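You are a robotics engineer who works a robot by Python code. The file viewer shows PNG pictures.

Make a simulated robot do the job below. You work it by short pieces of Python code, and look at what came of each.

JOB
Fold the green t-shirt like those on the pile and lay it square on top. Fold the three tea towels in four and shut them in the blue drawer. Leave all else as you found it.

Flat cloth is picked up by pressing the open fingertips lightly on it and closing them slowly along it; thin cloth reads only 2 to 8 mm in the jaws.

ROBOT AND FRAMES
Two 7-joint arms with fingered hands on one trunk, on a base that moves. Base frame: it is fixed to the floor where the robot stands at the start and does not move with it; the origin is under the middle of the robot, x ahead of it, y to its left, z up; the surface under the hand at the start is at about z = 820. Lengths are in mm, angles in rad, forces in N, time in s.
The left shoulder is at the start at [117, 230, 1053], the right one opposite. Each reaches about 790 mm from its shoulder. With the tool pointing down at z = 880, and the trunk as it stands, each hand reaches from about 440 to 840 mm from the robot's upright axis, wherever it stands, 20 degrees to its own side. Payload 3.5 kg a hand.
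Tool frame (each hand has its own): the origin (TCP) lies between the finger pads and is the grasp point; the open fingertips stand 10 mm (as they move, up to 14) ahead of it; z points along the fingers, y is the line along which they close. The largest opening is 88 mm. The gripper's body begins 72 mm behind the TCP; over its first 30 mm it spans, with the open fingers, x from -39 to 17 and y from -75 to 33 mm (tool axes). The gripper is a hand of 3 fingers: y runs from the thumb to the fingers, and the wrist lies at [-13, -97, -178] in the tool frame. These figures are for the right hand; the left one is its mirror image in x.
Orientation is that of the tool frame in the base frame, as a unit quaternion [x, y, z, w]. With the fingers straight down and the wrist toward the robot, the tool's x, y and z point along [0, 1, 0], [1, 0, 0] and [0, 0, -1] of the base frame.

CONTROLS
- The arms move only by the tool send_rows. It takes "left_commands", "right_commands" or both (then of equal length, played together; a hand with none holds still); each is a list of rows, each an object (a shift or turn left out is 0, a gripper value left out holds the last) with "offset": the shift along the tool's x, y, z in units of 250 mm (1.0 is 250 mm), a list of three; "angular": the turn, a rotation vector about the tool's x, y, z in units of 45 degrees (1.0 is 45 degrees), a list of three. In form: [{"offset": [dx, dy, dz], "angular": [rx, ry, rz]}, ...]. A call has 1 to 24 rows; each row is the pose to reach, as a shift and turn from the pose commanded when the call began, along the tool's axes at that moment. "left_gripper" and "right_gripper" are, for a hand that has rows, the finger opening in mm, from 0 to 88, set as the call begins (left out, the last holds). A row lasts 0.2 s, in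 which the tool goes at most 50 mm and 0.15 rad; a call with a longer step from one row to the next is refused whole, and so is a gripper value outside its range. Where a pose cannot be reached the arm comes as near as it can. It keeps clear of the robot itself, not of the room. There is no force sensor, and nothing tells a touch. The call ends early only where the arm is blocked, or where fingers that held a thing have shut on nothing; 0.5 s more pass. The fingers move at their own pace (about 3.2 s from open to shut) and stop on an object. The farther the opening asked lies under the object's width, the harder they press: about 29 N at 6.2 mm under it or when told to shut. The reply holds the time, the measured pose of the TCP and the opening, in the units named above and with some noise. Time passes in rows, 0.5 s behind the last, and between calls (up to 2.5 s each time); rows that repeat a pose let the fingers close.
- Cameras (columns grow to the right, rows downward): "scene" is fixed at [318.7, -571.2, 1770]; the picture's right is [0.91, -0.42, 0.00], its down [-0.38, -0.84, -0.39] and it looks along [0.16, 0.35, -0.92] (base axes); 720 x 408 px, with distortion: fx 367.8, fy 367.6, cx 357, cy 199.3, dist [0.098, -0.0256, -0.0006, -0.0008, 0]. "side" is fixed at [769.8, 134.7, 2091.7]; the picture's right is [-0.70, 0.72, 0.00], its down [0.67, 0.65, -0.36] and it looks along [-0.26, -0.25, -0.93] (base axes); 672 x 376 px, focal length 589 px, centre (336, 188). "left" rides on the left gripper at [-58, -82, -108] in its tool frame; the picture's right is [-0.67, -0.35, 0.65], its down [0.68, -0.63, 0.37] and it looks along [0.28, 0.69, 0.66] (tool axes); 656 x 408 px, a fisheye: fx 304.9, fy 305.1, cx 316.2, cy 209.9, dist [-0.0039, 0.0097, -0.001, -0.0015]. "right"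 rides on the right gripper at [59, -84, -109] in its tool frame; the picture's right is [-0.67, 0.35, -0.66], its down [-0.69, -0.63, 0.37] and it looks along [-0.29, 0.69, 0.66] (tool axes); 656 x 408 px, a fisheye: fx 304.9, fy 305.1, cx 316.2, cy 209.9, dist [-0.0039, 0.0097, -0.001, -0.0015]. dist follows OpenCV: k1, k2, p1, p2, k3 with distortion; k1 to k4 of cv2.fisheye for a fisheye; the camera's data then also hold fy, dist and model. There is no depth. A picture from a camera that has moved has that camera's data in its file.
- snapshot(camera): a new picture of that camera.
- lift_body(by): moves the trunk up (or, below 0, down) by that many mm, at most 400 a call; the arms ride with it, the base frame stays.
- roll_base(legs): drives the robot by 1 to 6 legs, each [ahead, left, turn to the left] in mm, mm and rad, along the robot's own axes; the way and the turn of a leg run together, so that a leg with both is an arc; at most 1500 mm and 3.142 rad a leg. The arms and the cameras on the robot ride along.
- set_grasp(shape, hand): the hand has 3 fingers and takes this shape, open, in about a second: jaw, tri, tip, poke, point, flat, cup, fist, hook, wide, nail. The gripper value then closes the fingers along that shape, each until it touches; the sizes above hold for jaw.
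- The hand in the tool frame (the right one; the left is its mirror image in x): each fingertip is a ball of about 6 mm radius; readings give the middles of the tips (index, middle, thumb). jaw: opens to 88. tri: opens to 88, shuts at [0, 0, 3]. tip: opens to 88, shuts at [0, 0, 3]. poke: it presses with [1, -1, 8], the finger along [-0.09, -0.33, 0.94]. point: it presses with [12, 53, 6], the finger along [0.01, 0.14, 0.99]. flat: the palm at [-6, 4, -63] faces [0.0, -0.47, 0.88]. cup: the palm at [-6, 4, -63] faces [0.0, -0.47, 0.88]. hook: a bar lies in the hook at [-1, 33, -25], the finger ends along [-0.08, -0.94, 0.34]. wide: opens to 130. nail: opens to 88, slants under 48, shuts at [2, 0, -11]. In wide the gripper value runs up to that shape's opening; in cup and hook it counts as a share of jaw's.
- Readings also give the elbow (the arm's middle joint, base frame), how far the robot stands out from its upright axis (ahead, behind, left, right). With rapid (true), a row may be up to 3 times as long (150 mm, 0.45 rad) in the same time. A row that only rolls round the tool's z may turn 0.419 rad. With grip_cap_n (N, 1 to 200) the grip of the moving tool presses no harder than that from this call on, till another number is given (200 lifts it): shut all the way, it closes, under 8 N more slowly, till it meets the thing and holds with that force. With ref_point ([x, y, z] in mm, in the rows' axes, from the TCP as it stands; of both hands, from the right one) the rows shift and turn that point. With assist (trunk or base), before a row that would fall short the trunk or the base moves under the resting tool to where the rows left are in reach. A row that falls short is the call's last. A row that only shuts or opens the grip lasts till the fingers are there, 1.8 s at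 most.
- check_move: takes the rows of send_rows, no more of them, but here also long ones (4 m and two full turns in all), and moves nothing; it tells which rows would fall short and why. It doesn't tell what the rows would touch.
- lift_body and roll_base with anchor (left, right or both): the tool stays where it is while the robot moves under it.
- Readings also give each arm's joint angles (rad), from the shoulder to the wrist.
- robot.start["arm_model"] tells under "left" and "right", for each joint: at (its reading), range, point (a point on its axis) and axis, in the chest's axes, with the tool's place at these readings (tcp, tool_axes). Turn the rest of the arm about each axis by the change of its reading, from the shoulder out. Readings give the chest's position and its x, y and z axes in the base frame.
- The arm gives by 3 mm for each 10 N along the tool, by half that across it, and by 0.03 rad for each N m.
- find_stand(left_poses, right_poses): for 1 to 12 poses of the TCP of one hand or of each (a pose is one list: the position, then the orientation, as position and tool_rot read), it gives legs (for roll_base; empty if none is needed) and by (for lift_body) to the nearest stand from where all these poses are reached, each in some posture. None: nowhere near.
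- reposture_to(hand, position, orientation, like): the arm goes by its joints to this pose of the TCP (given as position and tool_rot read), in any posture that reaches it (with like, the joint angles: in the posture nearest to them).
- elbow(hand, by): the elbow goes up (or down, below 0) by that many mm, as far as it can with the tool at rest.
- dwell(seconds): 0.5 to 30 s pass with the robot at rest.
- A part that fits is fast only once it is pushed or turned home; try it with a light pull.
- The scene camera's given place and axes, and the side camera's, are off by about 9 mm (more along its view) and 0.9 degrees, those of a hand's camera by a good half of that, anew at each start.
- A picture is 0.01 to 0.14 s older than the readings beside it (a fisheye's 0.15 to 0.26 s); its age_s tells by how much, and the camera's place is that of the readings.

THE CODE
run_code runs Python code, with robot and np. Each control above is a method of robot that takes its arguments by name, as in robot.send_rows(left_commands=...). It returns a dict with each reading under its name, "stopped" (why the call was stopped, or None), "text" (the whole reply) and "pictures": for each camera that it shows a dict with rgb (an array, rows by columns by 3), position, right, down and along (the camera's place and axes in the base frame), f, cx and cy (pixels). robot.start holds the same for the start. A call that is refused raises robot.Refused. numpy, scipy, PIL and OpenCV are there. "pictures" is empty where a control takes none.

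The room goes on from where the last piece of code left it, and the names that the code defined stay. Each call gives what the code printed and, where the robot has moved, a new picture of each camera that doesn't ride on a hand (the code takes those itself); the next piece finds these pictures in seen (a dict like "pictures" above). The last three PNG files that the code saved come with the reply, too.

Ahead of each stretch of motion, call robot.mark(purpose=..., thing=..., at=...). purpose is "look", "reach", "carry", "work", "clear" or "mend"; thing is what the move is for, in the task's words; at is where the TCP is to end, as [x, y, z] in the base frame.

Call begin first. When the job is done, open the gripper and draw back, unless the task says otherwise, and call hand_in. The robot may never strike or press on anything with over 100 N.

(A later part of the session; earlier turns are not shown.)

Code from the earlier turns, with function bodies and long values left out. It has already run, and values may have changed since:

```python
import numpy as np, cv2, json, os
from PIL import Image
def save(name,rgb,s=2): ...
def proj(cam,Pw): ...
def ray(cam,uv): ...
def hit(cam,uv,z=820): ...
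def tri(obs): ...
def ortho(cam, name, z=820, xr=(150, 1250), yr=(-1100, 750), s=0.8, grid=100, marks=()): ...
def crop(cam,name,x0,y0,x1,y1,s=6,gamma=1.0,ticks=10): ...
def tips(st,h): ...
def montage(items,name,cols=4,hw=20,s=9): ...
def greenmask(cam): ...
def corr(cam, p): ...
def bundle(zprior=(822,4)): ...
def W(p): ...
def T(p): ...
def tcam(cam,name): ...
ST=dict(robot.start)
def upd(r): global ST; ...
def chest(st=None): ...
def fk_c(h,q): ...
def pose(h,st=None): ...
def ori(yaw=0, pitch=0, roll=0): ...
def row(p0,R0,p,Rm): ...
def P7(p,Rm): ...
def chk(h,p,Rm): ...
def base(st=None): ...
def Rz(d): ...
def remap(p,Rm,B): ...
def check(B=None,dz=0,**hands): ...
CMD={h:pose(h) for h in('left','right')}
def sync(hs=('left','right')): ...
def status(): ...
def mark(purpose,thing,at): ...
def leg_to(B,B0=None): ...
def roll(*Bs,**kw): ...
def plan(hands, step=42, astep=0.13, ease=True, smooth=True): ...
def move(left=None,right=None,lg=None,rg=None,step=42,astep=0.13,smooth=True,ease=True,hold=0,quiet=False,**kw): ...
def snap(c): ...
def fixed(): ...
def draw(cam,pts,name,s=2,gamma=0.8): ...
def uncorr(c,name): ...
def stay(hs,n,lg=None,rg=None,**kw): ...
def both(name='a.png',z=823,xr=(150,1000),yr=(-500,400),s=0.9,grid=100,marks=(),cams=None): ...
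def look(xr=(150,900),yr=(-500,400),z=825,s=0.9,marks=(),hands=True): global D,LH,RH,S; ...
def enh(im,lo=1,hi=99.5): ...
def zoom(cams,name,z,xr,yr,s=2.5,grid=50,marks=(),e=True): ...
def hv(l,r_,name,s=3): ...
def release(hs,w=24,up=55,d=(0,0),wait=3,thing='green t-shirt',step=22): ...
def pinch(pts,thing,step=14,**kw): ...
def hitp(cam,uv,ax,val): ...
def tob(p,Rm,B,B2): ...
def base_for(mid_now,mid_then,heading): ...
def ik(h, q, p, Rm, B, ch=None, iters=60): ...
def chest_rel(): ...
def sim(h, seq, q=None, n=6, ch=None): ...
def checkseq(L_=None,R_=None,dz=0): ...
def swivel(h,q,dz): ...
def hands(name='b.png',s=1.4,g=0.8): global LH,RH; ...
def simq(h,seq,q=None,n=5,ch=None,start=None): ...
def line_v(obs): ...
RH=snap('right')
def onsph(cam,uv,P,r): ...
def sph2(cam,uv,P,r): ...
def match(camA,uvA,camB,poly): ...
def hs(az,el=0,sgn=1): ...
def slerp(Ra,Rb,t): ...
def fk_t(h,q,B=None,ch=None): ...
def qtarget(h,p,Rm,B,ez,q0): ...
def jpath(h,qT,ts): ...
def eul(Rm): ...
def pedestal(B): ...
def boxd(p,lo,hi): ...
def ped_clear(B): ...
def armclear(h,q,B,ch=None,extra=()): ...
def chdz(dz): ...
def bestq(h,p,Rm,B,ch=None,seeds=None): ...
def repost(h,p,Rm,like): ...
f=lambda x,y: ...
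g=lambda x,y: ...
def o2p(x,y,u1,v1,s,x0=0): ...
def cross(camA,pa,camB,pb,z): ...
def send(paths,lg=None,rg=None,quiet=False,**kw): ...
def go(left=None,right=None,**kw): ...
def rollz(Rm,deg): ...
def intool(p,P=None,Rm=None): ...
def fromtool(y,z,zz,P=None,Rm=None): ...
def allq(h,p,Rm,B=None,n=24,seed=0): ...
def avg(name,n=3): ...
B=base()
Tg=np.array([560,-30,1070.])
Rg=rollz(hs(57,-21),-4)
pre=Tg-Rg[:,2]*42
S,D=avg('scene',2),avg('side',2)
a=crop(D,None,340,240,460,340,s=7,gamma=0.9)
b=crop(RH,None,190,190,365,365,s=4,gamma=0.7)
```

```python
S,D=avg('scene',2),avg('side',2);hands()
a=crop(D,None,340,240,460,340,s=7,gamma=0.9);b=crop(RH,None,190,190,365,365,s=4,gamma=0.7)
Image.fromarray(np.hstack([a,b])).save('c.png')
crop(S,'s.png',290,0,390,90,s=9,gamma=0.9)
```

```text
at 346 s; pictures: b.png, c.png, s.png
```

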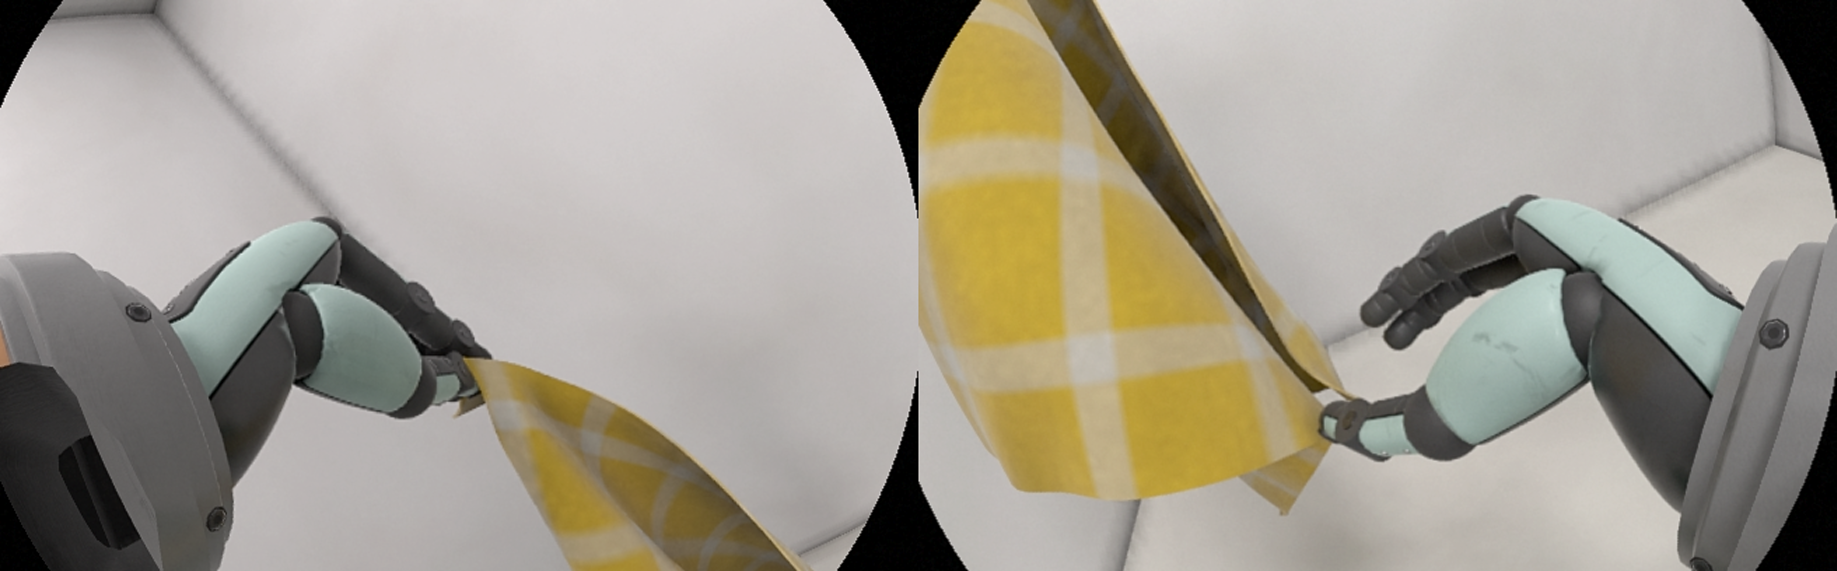

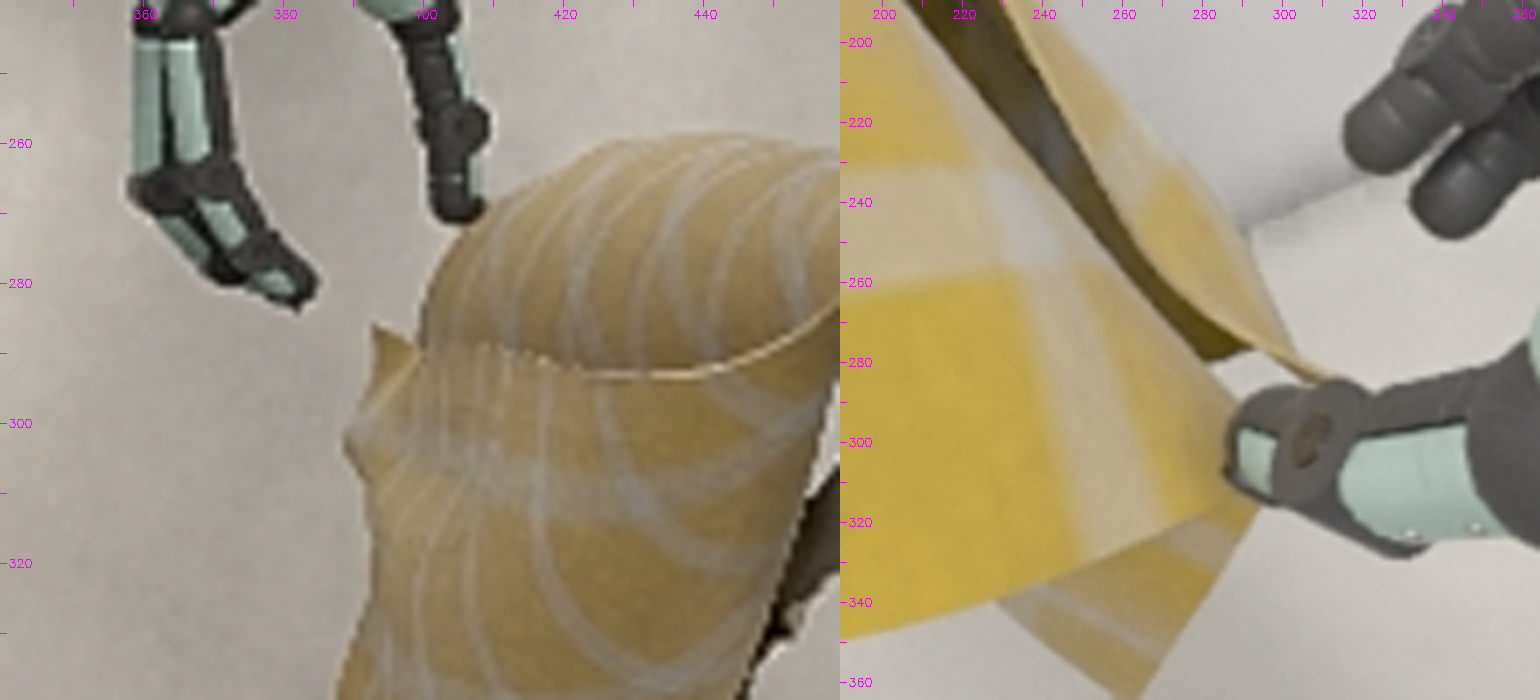

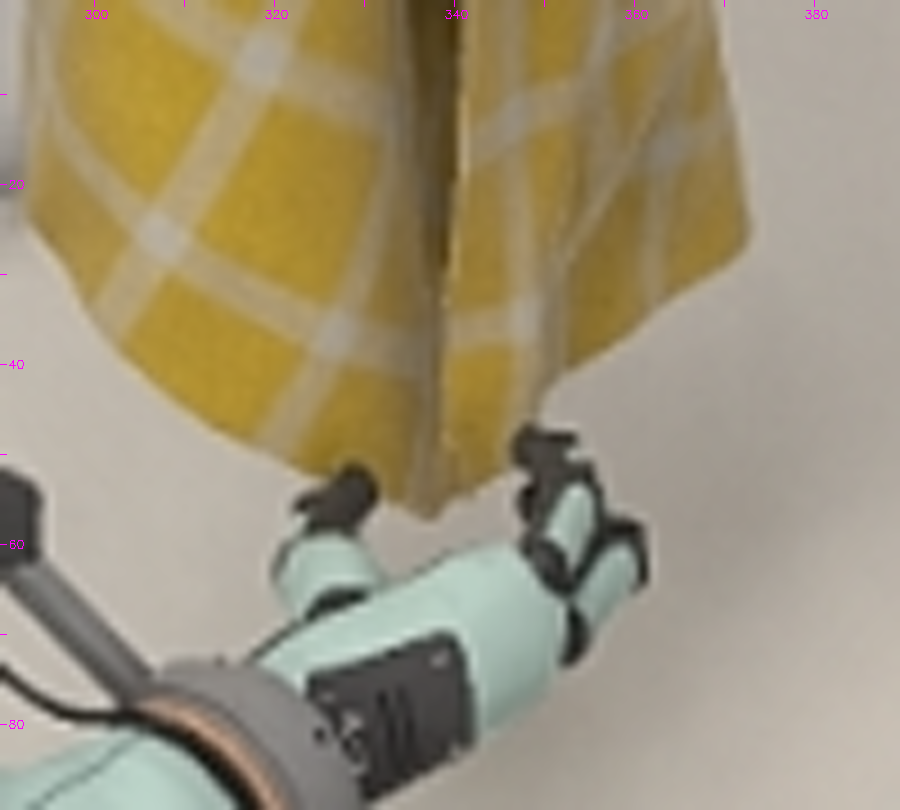

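```python
P0,R0=pose('right')
p,e=tri([(D,(392.5,286)),(S,(339,54))]);print(p.round(),e,proj(RH,p),intool(p,P0,R0))
p,e=tri([(D,(392.5,286)),(RH,(314,286))]);print(p.round(),e,proj(S,p),intool(p,P0,R0))
p,e=tri([(D,(388.5,302)),(RH,(302,277))]);print('short',p.round(),e,proj(S,p),intool(p,P0,R0))
print(match(RH,(262,243),D,[(392.5,286),(400,289),(410,290),(425,293)]))
p,e=tri([(S,(339,35.5)),(RH,(260,239))]);print('hem c1',p.round(),e,proj(D,p),intool(p,P0,R0))
p,e=tri([(S,(327,36.5)),(RH,(235,243))]);print('main x',p.round(),e,proj(D,p),intool(p,P0,R0))
tp=np.array([T(p) for p in tips(ST,'right')]);print(ST['right_fingertips'], proj(D,tp).round(1), proj(RH,tp).round(1),proj(S,tp).round(1))
```

```text
[ 548.  -48. 1066.] [2.793730362885051, 2.7937303628851766] [309.2382196  286.86511683] [-13.   1.  25.]
[ 550.  -51. 1064.] [0.1894194641484158, 0.1894194641484289] [341.31107162  55.1140024 ] [-16.   4.  25.]
short [ 576.  -42. 1053.] [0.31299010945015954, 0.31299010945014766] [348.0998193   51.21626514] [-20.  20.  49.]
(0.0, array([ 555.,  -37., 1099.]), array([400., 289.]))
hem c1 [ 557.  -35. 1102.] [1.8890801515442575, 1.8890801515442963] [399.93620706 290.09094169] [26.  4. 27.]
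main x [ 525.  -36. 1121.] [0.02872992021049167, 0.02872992021051126] [410.47632729 271.22381145] [ 39. -21.   3.]
[[4.8, 23.2, 4.2], [-9.1, 23.2, 3.1], [0.2, -23.9, 3.3]] [[381.4 280.9]
 [379.  279.5]
 [404.6 269.2]] [[324.8 226.4]
 [343.1 242.6]
 [298.3 304.3]] [[348.6  49.5]
 [349.3  55.7]
 [328.6  53.8]]
at 346 s; pictures: none, as the robot has not moved
```

```python
Pc=CMD['right'][0].copy()
go(right=[(Pc+Rg@np.array([-1,8,39.]),Rg)],step=16)
S,D=avg('scene',2),avg('side',2);hands()
a=crop(D,None,340,240,460,340,s=7,gamma=0.9);b=crop(RH,None,190,190,365,365,s=4,gamma=0.7)
Image.fromarray(np.hstack([a,b])).save('c.png')
```

```text
rows 4
t=347.1 base=[ -20.3 -302.9    2.5] stopped=None
 l p=[ 595.7   38.6 1487.9] err=[-4.3 -1.4  2.9] rot_err=0.008 w=0.0 elbow=[ 287.   19. 1268.] q=[ 2.47  0.88 -0.57  0.77  0.92 -1.66  0.81]
 r p=[ 564.   -35.9 1073.2] err=[-1.2  1.   2.5] rot_err=0.003 w=33.0 elbow=[ 370. -392. 1002.] q=[ 1.74 -0.02 -0.79  1.35  0.52 -1.73  2.88]
at 348 s; pictures: scene, side, b.png, c.png
```

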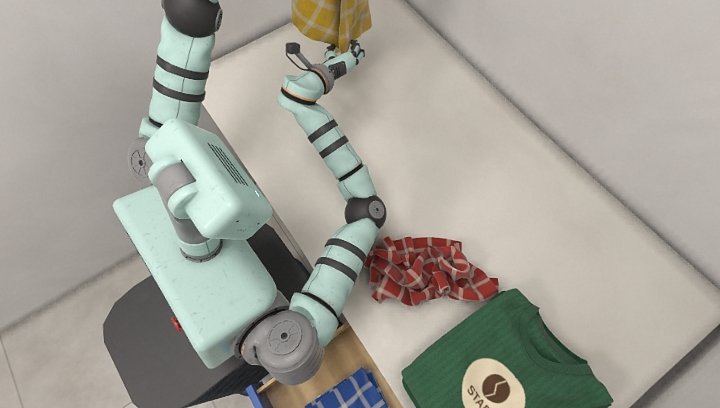

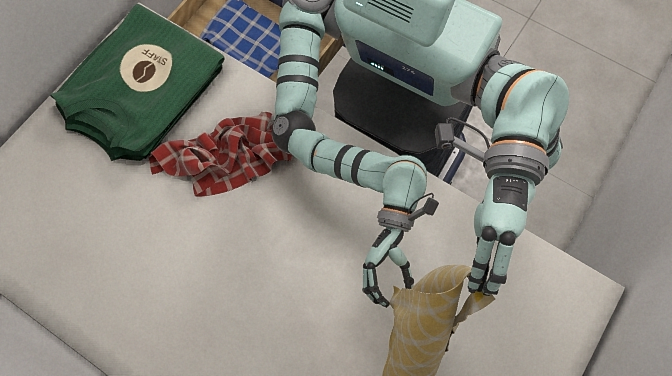

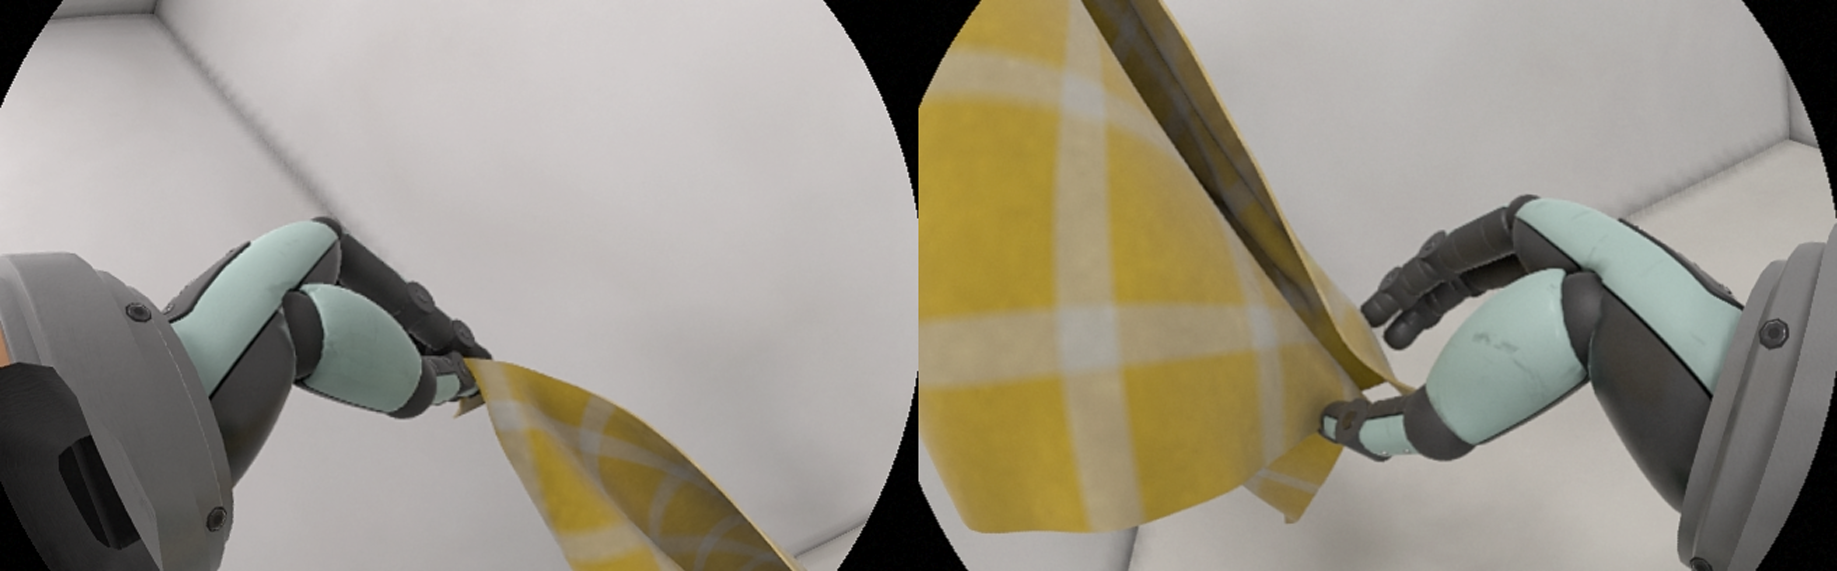

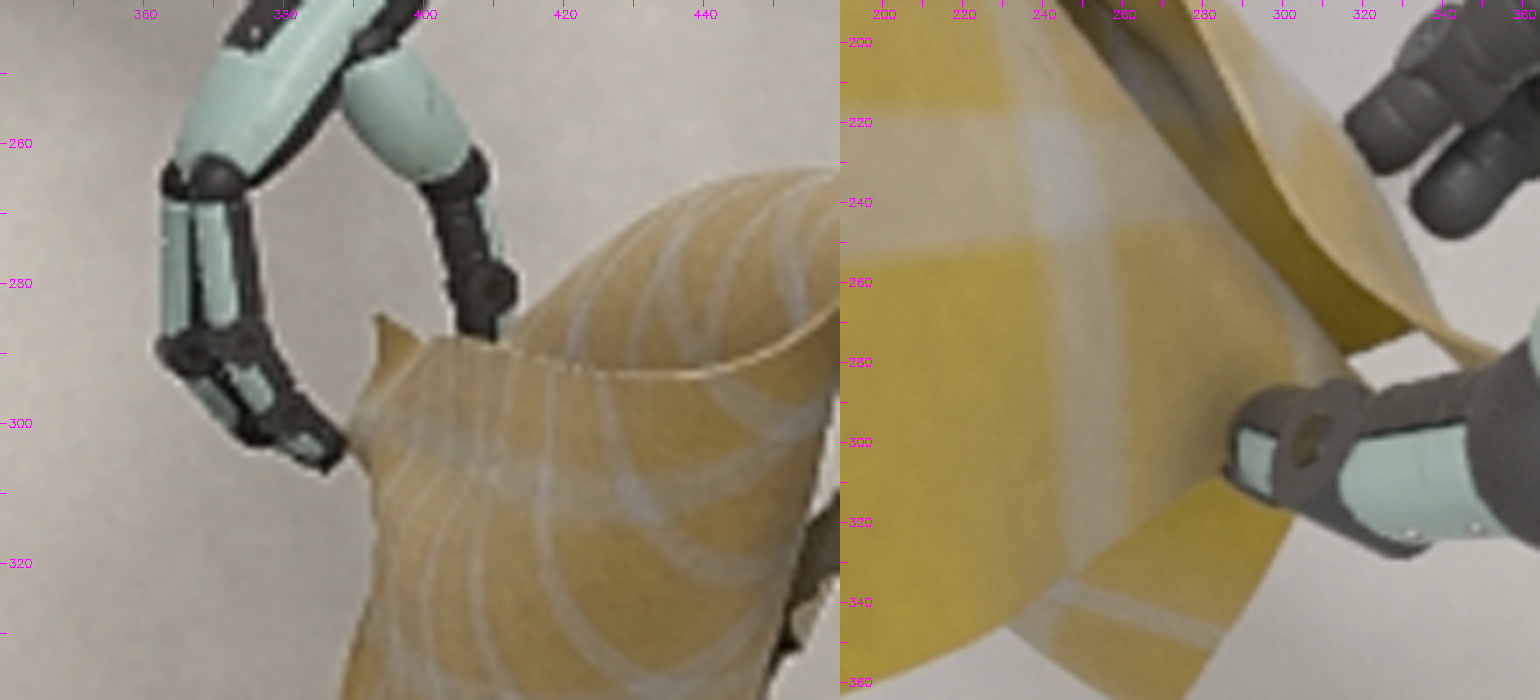

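```python
P0,R0=pose('right')
print(match(D,(393.5,284.5),RH,[(340,272),(350,277),(360,281),(375,288)]))
e,p,uv=match(D,(393.5,284.5),RH,[(340,272),(350,277),(360,281),(375,288)]);print(intool(p,P0,R0))
p,e=tri([(D,(389,302)),(RH,(337,267))]);print('short',e,intool(p,P0,R0))
Pc=CMD['right'][0].copy()
stay(['right'],1,rg=0)
print(ST['right_fingertips'])
S,D=avg('scene',2),avg('side',2);hands()
a=crop(D,None,340,240,460,340,s=7,gamma=0.9);b=crop(RH,None,190,190,365,365,s=4,gamma=0.7)
Image.fromarray(np.hstack([a,b])).save('c.png')
```

```text
(0.0, array([ 548.,  -50., 1067.]), array([360., 281.]))
[-13.  -7. -17.]
short [0.012920137423598686, 0.01292013742357457] [-15.  12.   8.]
rows 1
t=350.5 base=[ -20.3 -302.9    2.5] stopped=None
 l p=[ 595.6   38.7 1487.8] err=[-4.4 -1.3  2.8] rot_err=0.008 w=0.0 elbow=[ 287.   19. 1268.] q=[ 2.47  0.88 -0.57  0.77  0.92 -1.66  0.81]
 r p=[ 563.6  -35.7 1073.2] err=[-1.5  1.1  2.5] rot_err=0.003 w=0.0 elbow=[ 370. -392. 1002.] q=[ 1.74 -0.02 -0.79  1.36  0.52 -1.73  2.87]
[[5.4, -0.3, 2.4], [-8.7, 0.0, 2.9], [1.0, -5.1, 3.2]]
at 352 s; pictures: scene, side, b.png, c.png
```

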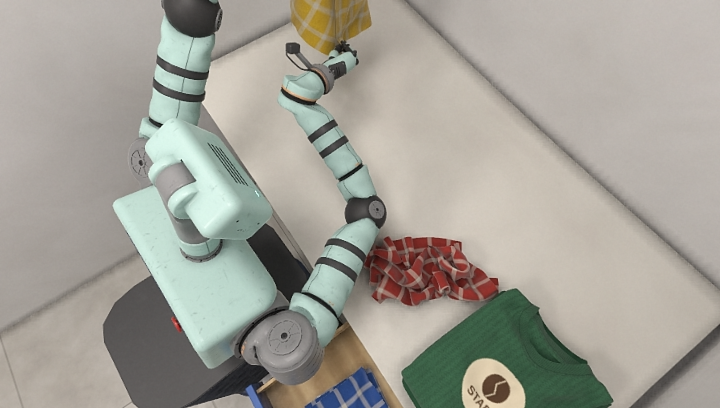

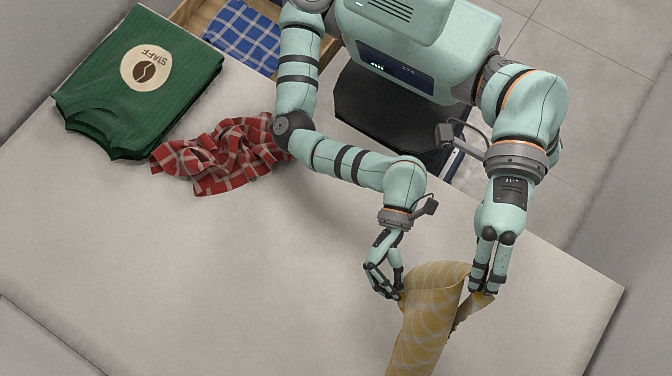

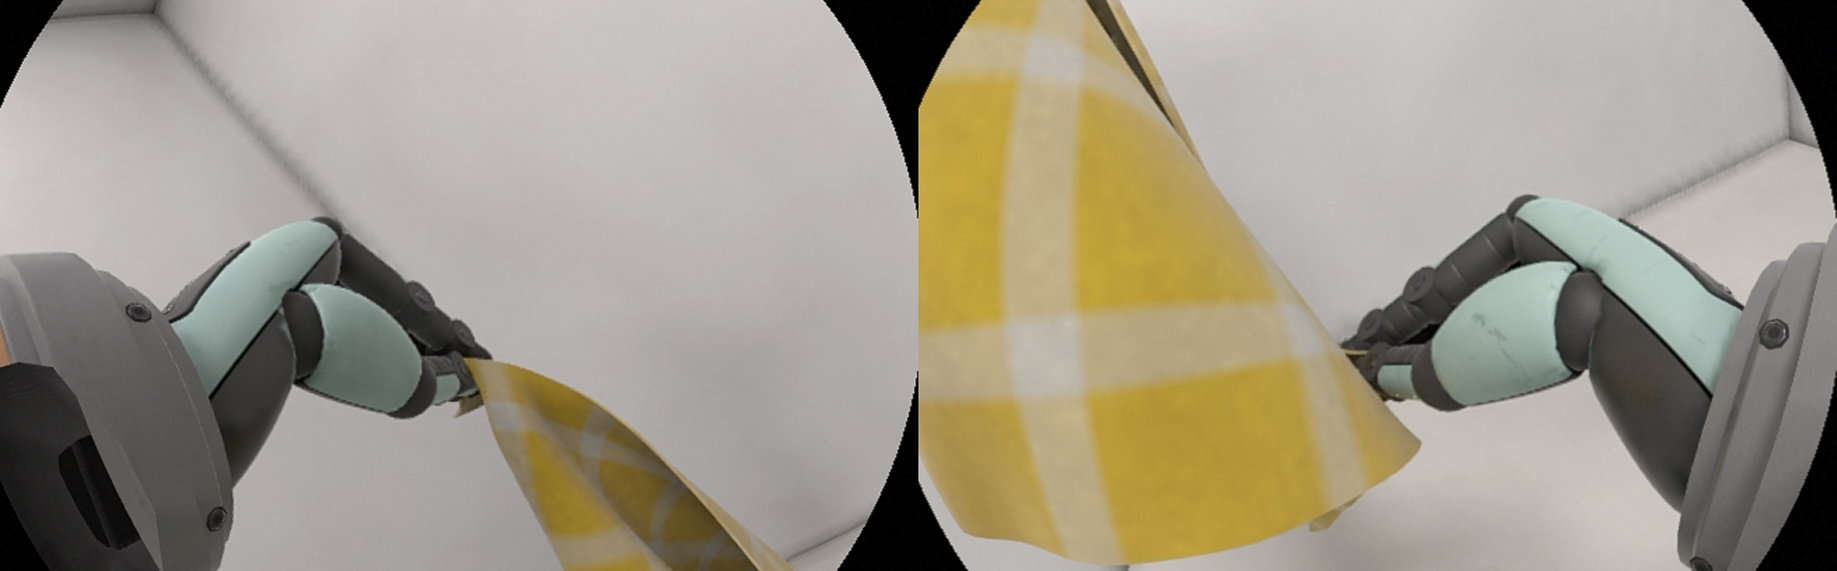

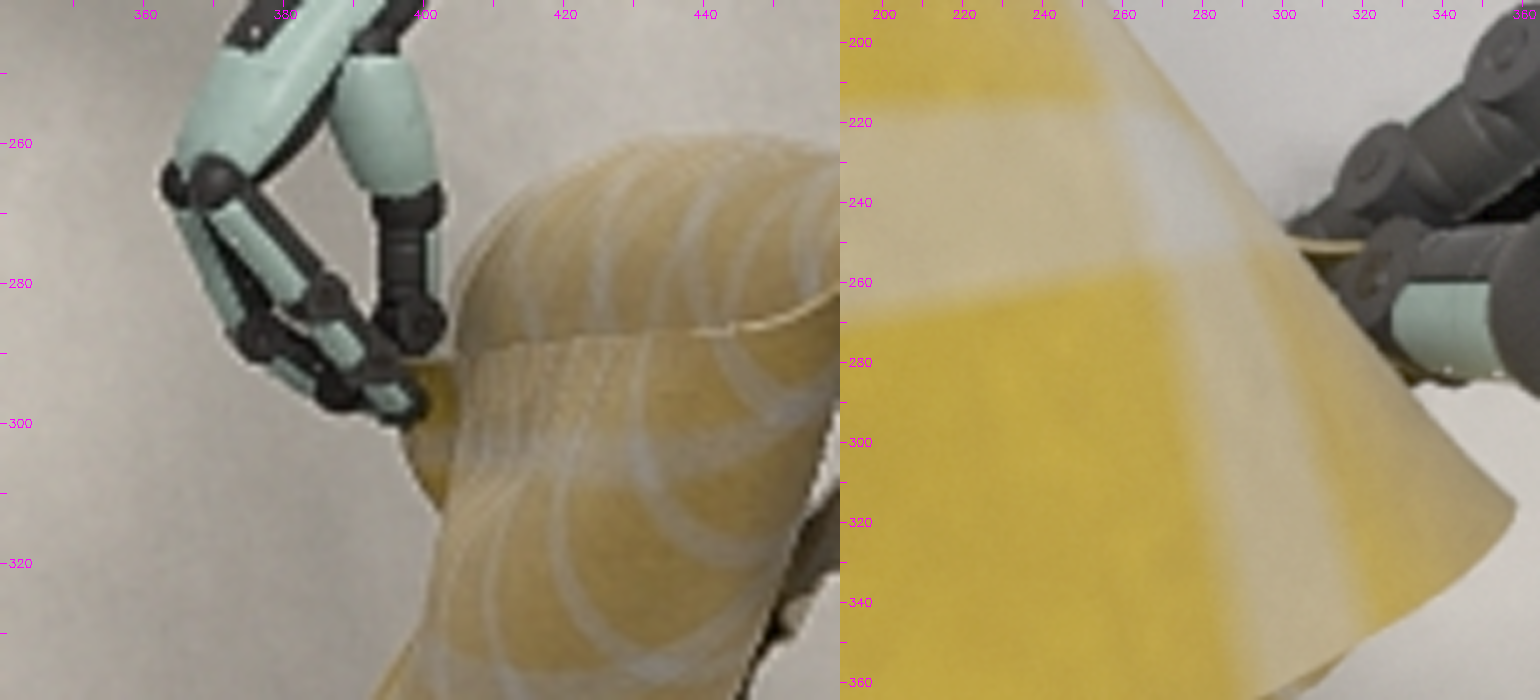

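```python
PLs=np.array([580,105,1190.]);PRs=np.array([580,-340,1190.]);RLs=ori(0,45);RRs=ori(0,45)
qR,e,el=qtarget('right',PRs,RRs,B,1100,np.array([1.9,.7,-.6,1.9,1.05,-2.0,1.6]))
ts=[.25,.5,.75,1]
JR=jpath('right',qR,ts)
PR_=[(566,-135,1085),(572,-225,1115),(578,-298,1155),(580,-340,1190)]
PL_=[(598,58,1462),(594,80,1400),(588,97,1305),(580,105,1190)]
WL=[(np.array(p,float),slerp(CMD['left'][1],RLs,t)) for p,t in zip(PL_,ts)];WR=[(np.array(p,float),j[1]) for p,j in zip(PR_,JR)]
print([round(np.linalg.norm(a[0]-b[0])) for a,b in zip(WL,WR)])
sim('left',[(B,p,R_) for p,R_ in WL],n=3);sim('right',[(B,p,R_) for p,R_ in WR],n=3)
mark('work','yellow tea towel',PRs)
go(left=WL,right=WR,step=38)
S,D=avg('scene',2),avg('side',2);hands()
```

```text
[425, 418, 423, 445]
l [ 598.   58. 1462.] e=0 elbow [ 296.   56. 1239.] v 35..56 zmin 1239 wrist [ 399.   18. 1505.] [ 2.34  0.97 -0.48  0.93  1.05 -1.7   0.79]
l [ 594.   80. 1400.] e=0 elbow [ 297.  112. 1182.] v 76..112 zmin 1182 wrist [ 393.   58. 1447.] [ 2.07  1.12 -0.36  1.23  1.23 -1.73  0.85]
l [ 588.   97. 1305.] e=0 elbow [ 265.  174. 1110.] v 135..174 zmin 1110 wrist [ 387.   93. 1357.] [ 1.64  1.31 -0.2   1.56  1.37 -1.59  0.89]
l [ 580.  105. 1190.] e=0 elbow [ 205.  217. 1040.] v 192..217 zmin 1040 wrist [ 381.  118. 1246.] [ 1.05  1.41  0.08  1.82  1.36 -1.29  0.86]
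r [ 566. -135. 1085.] e=0 elbow [ 394. -457.  989.] v -457..-413 zmin 989 wrist [ 381. -212. 1138.] [ 1.63  0.19 -0.74  1.71  0.69 -2.    2.66]
r [ 572. -225. 1115.] e=0 elbow [ 406. -517. 1007.] v -517..-476 zmin 994 wrist [ 382. -284. 1173.] [ 1.63  0.4  -0.66  1.89  0.9  -2.17  2.41]
r [ 578. -298. 1155.] e=0 elbow [ 408. -565. 1044.] v -565..-532 zmin 1019 wrist [ 383. -335. 1215.] [ 1.69  0.58 -0.6   1.96  1.07 -2.25  2.13]
r [ 580. -340. 1190.] e=0 elbow [ 402. -587. 1083.] v -587..-572 zmin 1058 wrist [ 381. -351. 1247.] [ 1.79  0.69 -0.63  1.94  1.16 -2.3   1.85]
rows 12
t=355.0 base=[ -20.3 -302.9    2.5] stopped=None
 l p=[ 577.1  103.5 1193.2] err=[-2.9 -1.5  3.2] rot_err=0.012 w=0.0 elbow=[ 200.  216. 1050.] q=[ 1.06  1.44  0.06  1.83  1.35 -1.27  0.88]
 r p=[ 577.3 -340.  1191.5] err=[-2.7  0.   1.5] rot_err=0.007 w=0.0 elbow=[ 402. -588. 1087.] q=[ 1.8   0.69 -0.62  1.93  1.18 -2.31  1.86]
at 356 s; pictures: scene, side, b.png
```

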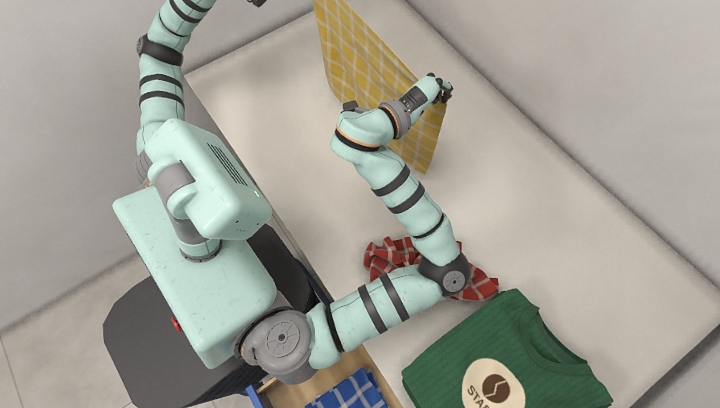

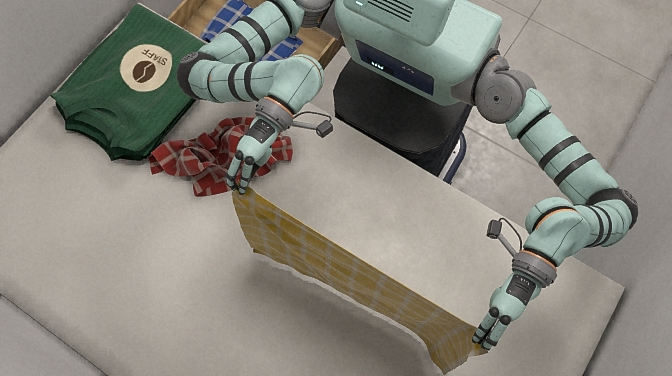

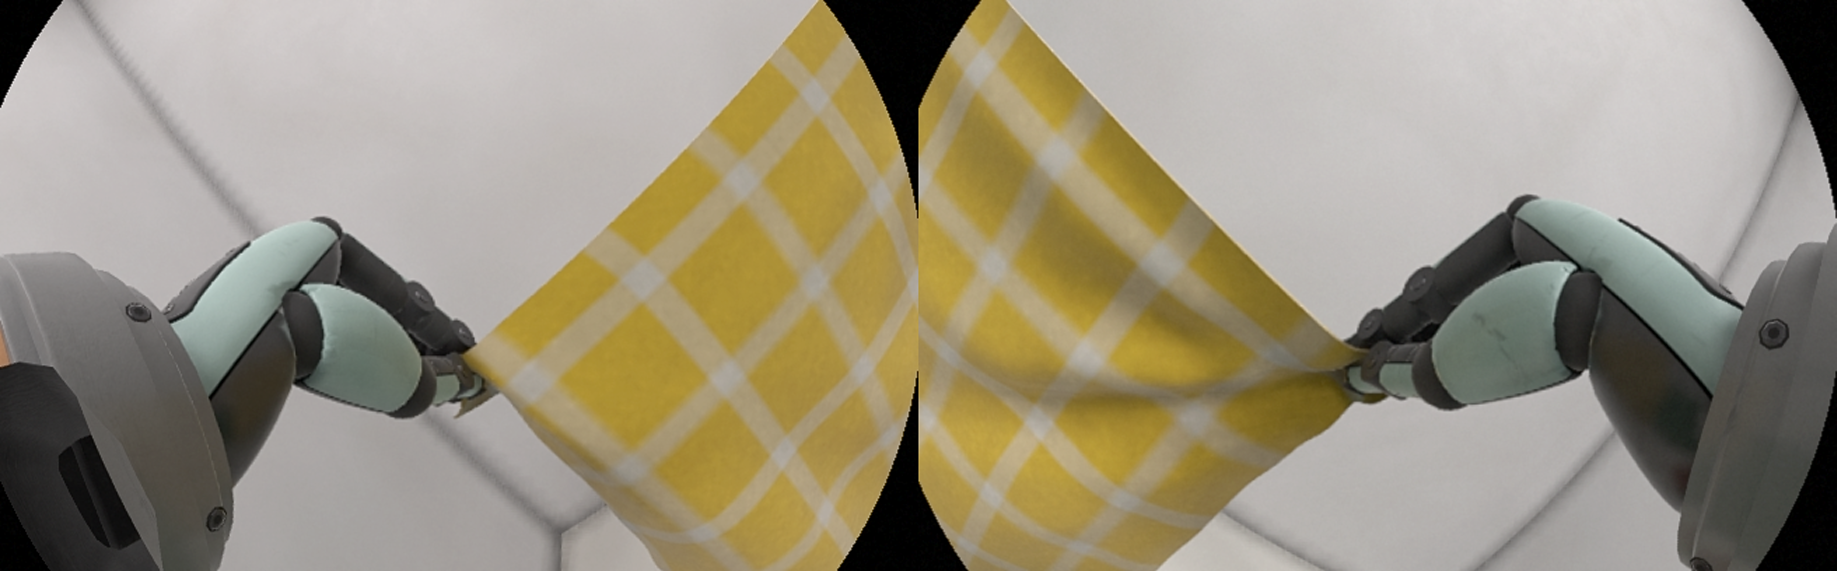

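```python
S,D=avg('scene',3),avg('side',3)
crop(D,'d.png',215,170,505,376,s=5,gamma=0.8)
crop(S,'s.png',295,0,470,190,s=5,gamma=0.8)
p,e=tri([(D,(252,251)),(S,(425,174))]);print(p.round(),e)
for z in (1190,1180,1170):print(z,proj(D,np.array([577,-118,z+10.])).round(1),proj(S,np.array([577,-118,z+10.])).round(1))
```

```text
[ 606. -351.  855.] [0.16438951342620797, 0.16438951342605373]
1190 [353.3 259.2] [368.3  18.4]
1180 [353.2 260.7] [368.2  22.7]
1170 [353.1 262.2] [368.1  26.9]
at 357 s; pictures: d.png, s.png
```

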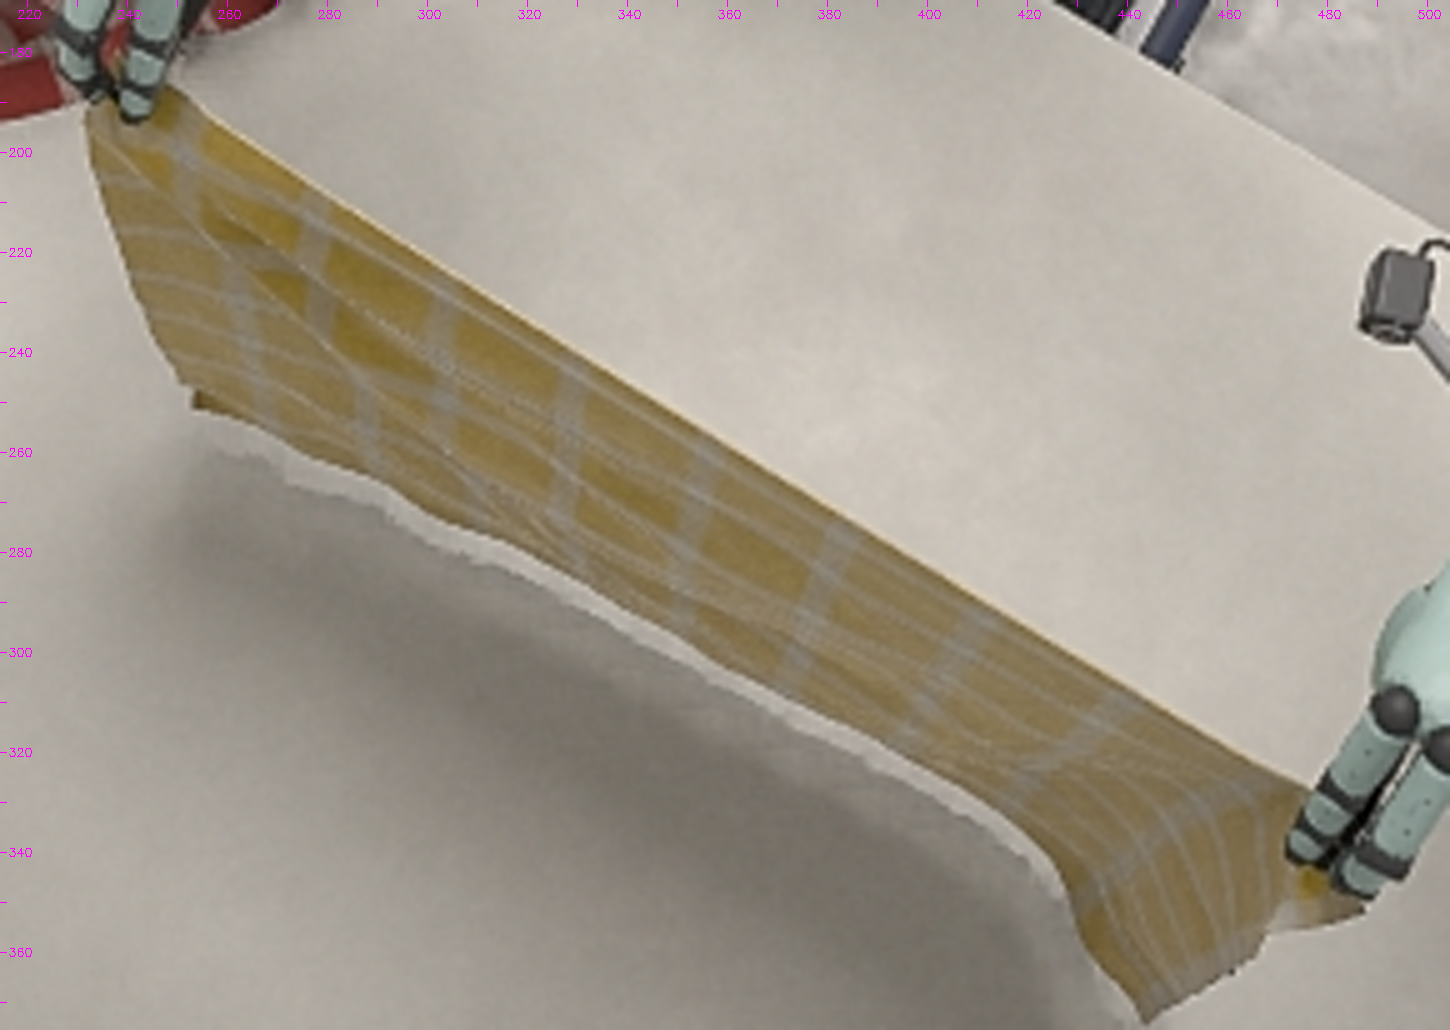

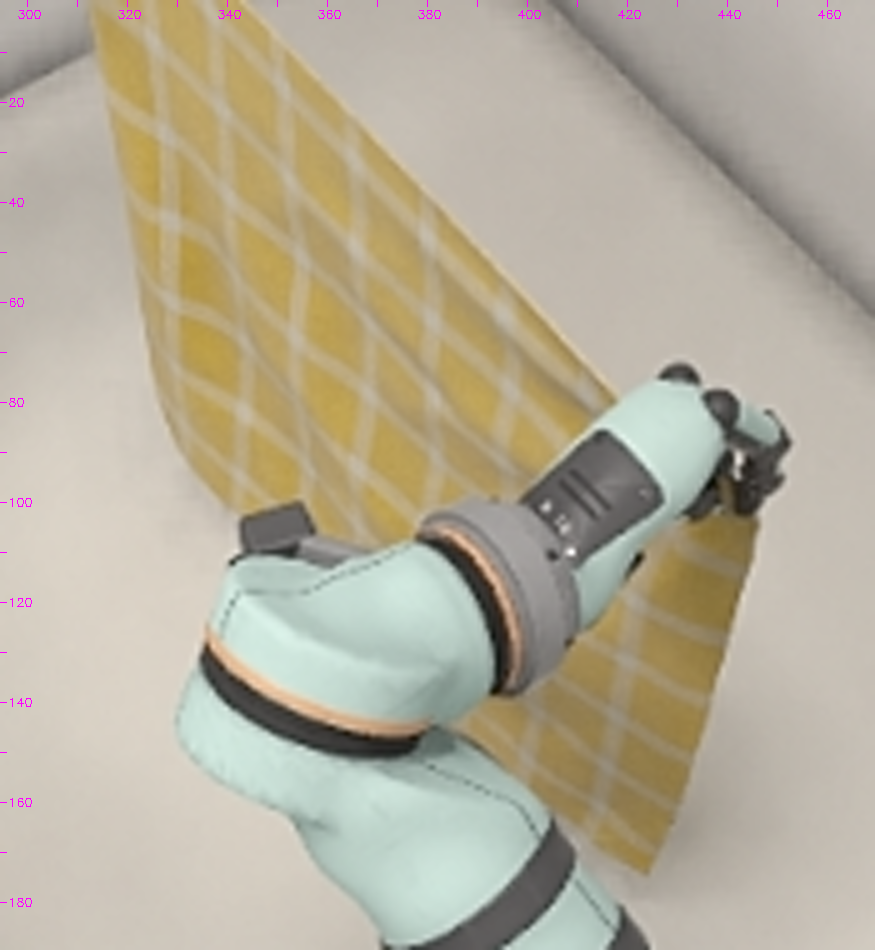

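```python
vL,vR=108,-343
prof=[(520,1182,40),(478,1168,36),(484,1146,36),(540,1122,35),(650,1062,33),(768,985,32)]
WL=[(np.array([u,vL,z],float),ori(-4,p)) for u,z,p in prof];WR=[(np.array([u,vR,z],float),ori(4,p)) for u,z,p in prof]
back=[(700,950,30),(620,900,28),(550,842,26)]
ql=sim('left',[(B,p,R_) for p,R_ in WL]+[(B,np.array([u,vL,z],float),ori(-4,p)) for u,z,p in back],n=3)
qr=sim('right',[(B,p,R_) for p,R_ in WR]+[(B,np.array([u,vR,z],float),ori(4,p)) for u,z,p in back],n=3)
print(check(left=WL,right=WR))
```

```text
l [ 520.  108. 1182.] e=0 elbow [ 153.  234. 1049.] v 225..234 zmin 1049 wrist [ 328.  135. 1255.] [ 0.75  1.53  0.38  1.91  1.63 -1.33  0.83]
l [ 478.  108. 1168.] e=0 elbow [ 135.  238. 1036.] v 235..238 zmin 1036 wrist [ 291.  135. 1255.] [ 0.59  1.5   0.61  2.    1.76 -1.51  0.89]
l [ 484.  108. 1146.] e=0 elbow [ 137.  237. 1017.] v 237..238 zmin 1017 wrist [ 297.  135. 1233.] [ 0.56  1.44  0.61  2.04  1.7  -1.49  0.88]
l [ 540.  108. 1122.] e=0 elbow [ 161.  232. 1024.] v 232..236 zmin 1019 wrist [ 355.  134. 1212.] [ 0.72  1.45  0.3   1.93  1.56 -1.33  0.81]
l [ 650.  108. 1062.] e=0 elbow [237. 196. 998.] v 196..225 zmin 998 wrist [ 468.  134. 1158.] [ 1.05  1.24 -0.12  1.61  1.34 -1.18  0.63]
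l [768. 108. 985.] e=0 elbow [319. 121. 984.] v 121..175 zmin 981 wrist [ 587.  134. 1084.] [ 1.3   0.92 -0.27  1.01  1.2  -0.92  0.2 ]
l [700. 108. 950.] e=0 elbow [258. 169. 950.] v 139..169 zmin 950 wrist [ 523.  134. 1056.] [ 1.01  1.05 -0.21  1.42  1.18 -0.98  0.46]
l [620. 108. 900.] e=0 elbow [181. 205. 929.] v 183..205 zmin 929 wrist [ 447.  134. 1012.] [ 0.64  1.16 -0.08  1.76  1.11 -0.95  0.63]
l [550. 108. 842.] e=0 elbow [110. 215. 910.] v 210..215 zmin 910 wrist [381. 133. 960.] [ 0.3   1.16  0.05  1.97  1.   -0.88  0.7 ]
r [ 520. -343. 1182.] e=0 elbow [ 400. -593. 1092.] v -593..-588 zmin 1083 wrist [ 328. -368. 1256.] [ 1.81  0.71 -0.56  2.1   1.59 -2.62  2.14]
r [ 478. -343. 1168.] e=0 elbow [ 383. -616. 1142.] v -616..-600 zmin 1106 wrist [ 291. -368. 1255.] [ 1.97  0.85 -0.71  2.21  1.93 -2.7   2.47]
r [ 484. -343. 1146.] e=0 elbow [ 388. -617. 1122.] v -617..-616 zmin 1122 wrist [ 297. -368. 1233.] [ 1.89  0.83 -0.72  2.24  1.87 -2.7   2.47]
r [ 540. -343. 1122.] e=0 elbow [ 403. -585. 1032.] v -608..-585 zmin 1032 wrist [ 355. -367. 1212.] [ 1.63  0.63 -0.52  2.11  1.45 -2.6   2.04]
r [ 650. -343. 1062.] e=0 elbow [ 398. -595.  998.] v -595..-586 zmin 998 wrist [ 468. -367. 1159.] [ 1.52  0.63 -0.59  1.79  0.93 -1.92  1.54]
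r [ 768. -343.  985.] e=0 elbow [ 402. -567.  996.] v -592..-567 zmin 993 wrist [ 588. -367. 1085.] [ 1.55  0.55 -0.74  1.25  0.66 -1.3   1.28]
r [ 700. -343.  950.] e=0 elbow [ 386. -598.  955.] v -598..-580 zmin 955 wrist [ 523. -367. 1056.] [ 1.39  0.6  -0.72  1.6   0.69 -1.56  1.45]
r [ 620. -343.  900.] e=0 elbow [ 359. -618.  905.] v -618..-606 zmin 905 wrist [ 447. -367. 1012.] [ 1.2   0.61 -0.73  1.92  0.69 -1.81  1.62]
r [ 550. -343.  842.] e=0 elbow [ 324. -628.  857.] v -628..-622 zmin 857 wrist [ 381. -366.  960.] [ 1.01  0.58 -0.8   2.13  0.61 -1.95  1.75]
every row is in reach
at 357 s; pictures: scene, side
```

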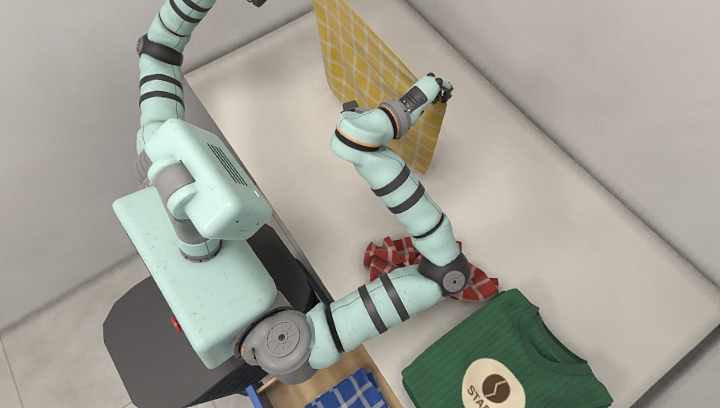

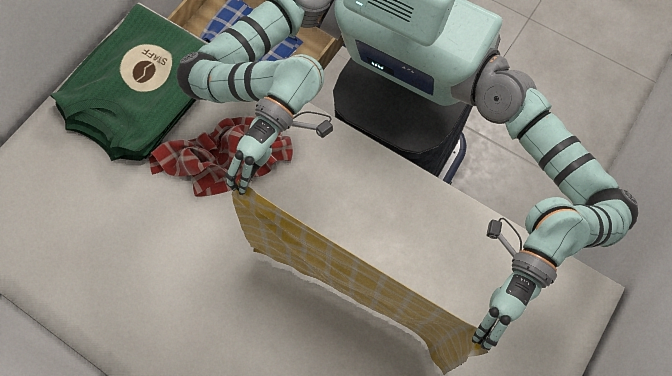

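```python
prof=[(525,1182,43),(484,1166,40),(488,1146,39),(542,1122,37),(650,1062,34),(768,985,32)]
WL=[(np.array([u,vL,z],float),ori(-4,p-3)) for u,z,p in prof];WR=[(np.array([u,vR,z],float),ori(4,p)) for u,z,p in prof]
mark('work','yellow tea towel',WR[-1][0])
go(left=WL,right=WR,step=26)
S,D=avg('scene',2),avg('side',2);hands()
zoom([S,D],'c.png',821,(420,860),(-420,200),s=1.6,e=False)
```

```text
rows 19
t=361.5 base=[ -20.3 -302.9    2.5] stopped=None
 l p=[766.4 107.8 988.9] err=[-1.6 -0.2  3.9] rot_err=0.007 w=0.0 elbow=[324. 116. 994.] q=[ 1.35  0.92 -0.28  0.99  1.22 -1.    0.22]
 r p=[ 765.5 -342.4  986.9] err=[-2.5  0.6  1.9] rot_err=0.007 w=0.0 elbow=[ 405. -583. 1027.] q=[ 1.66  0.64 -0.95  1.27  0.75 -1.26  1.42]
at 362 s; pictures: scene, side, b.png, c.png
```

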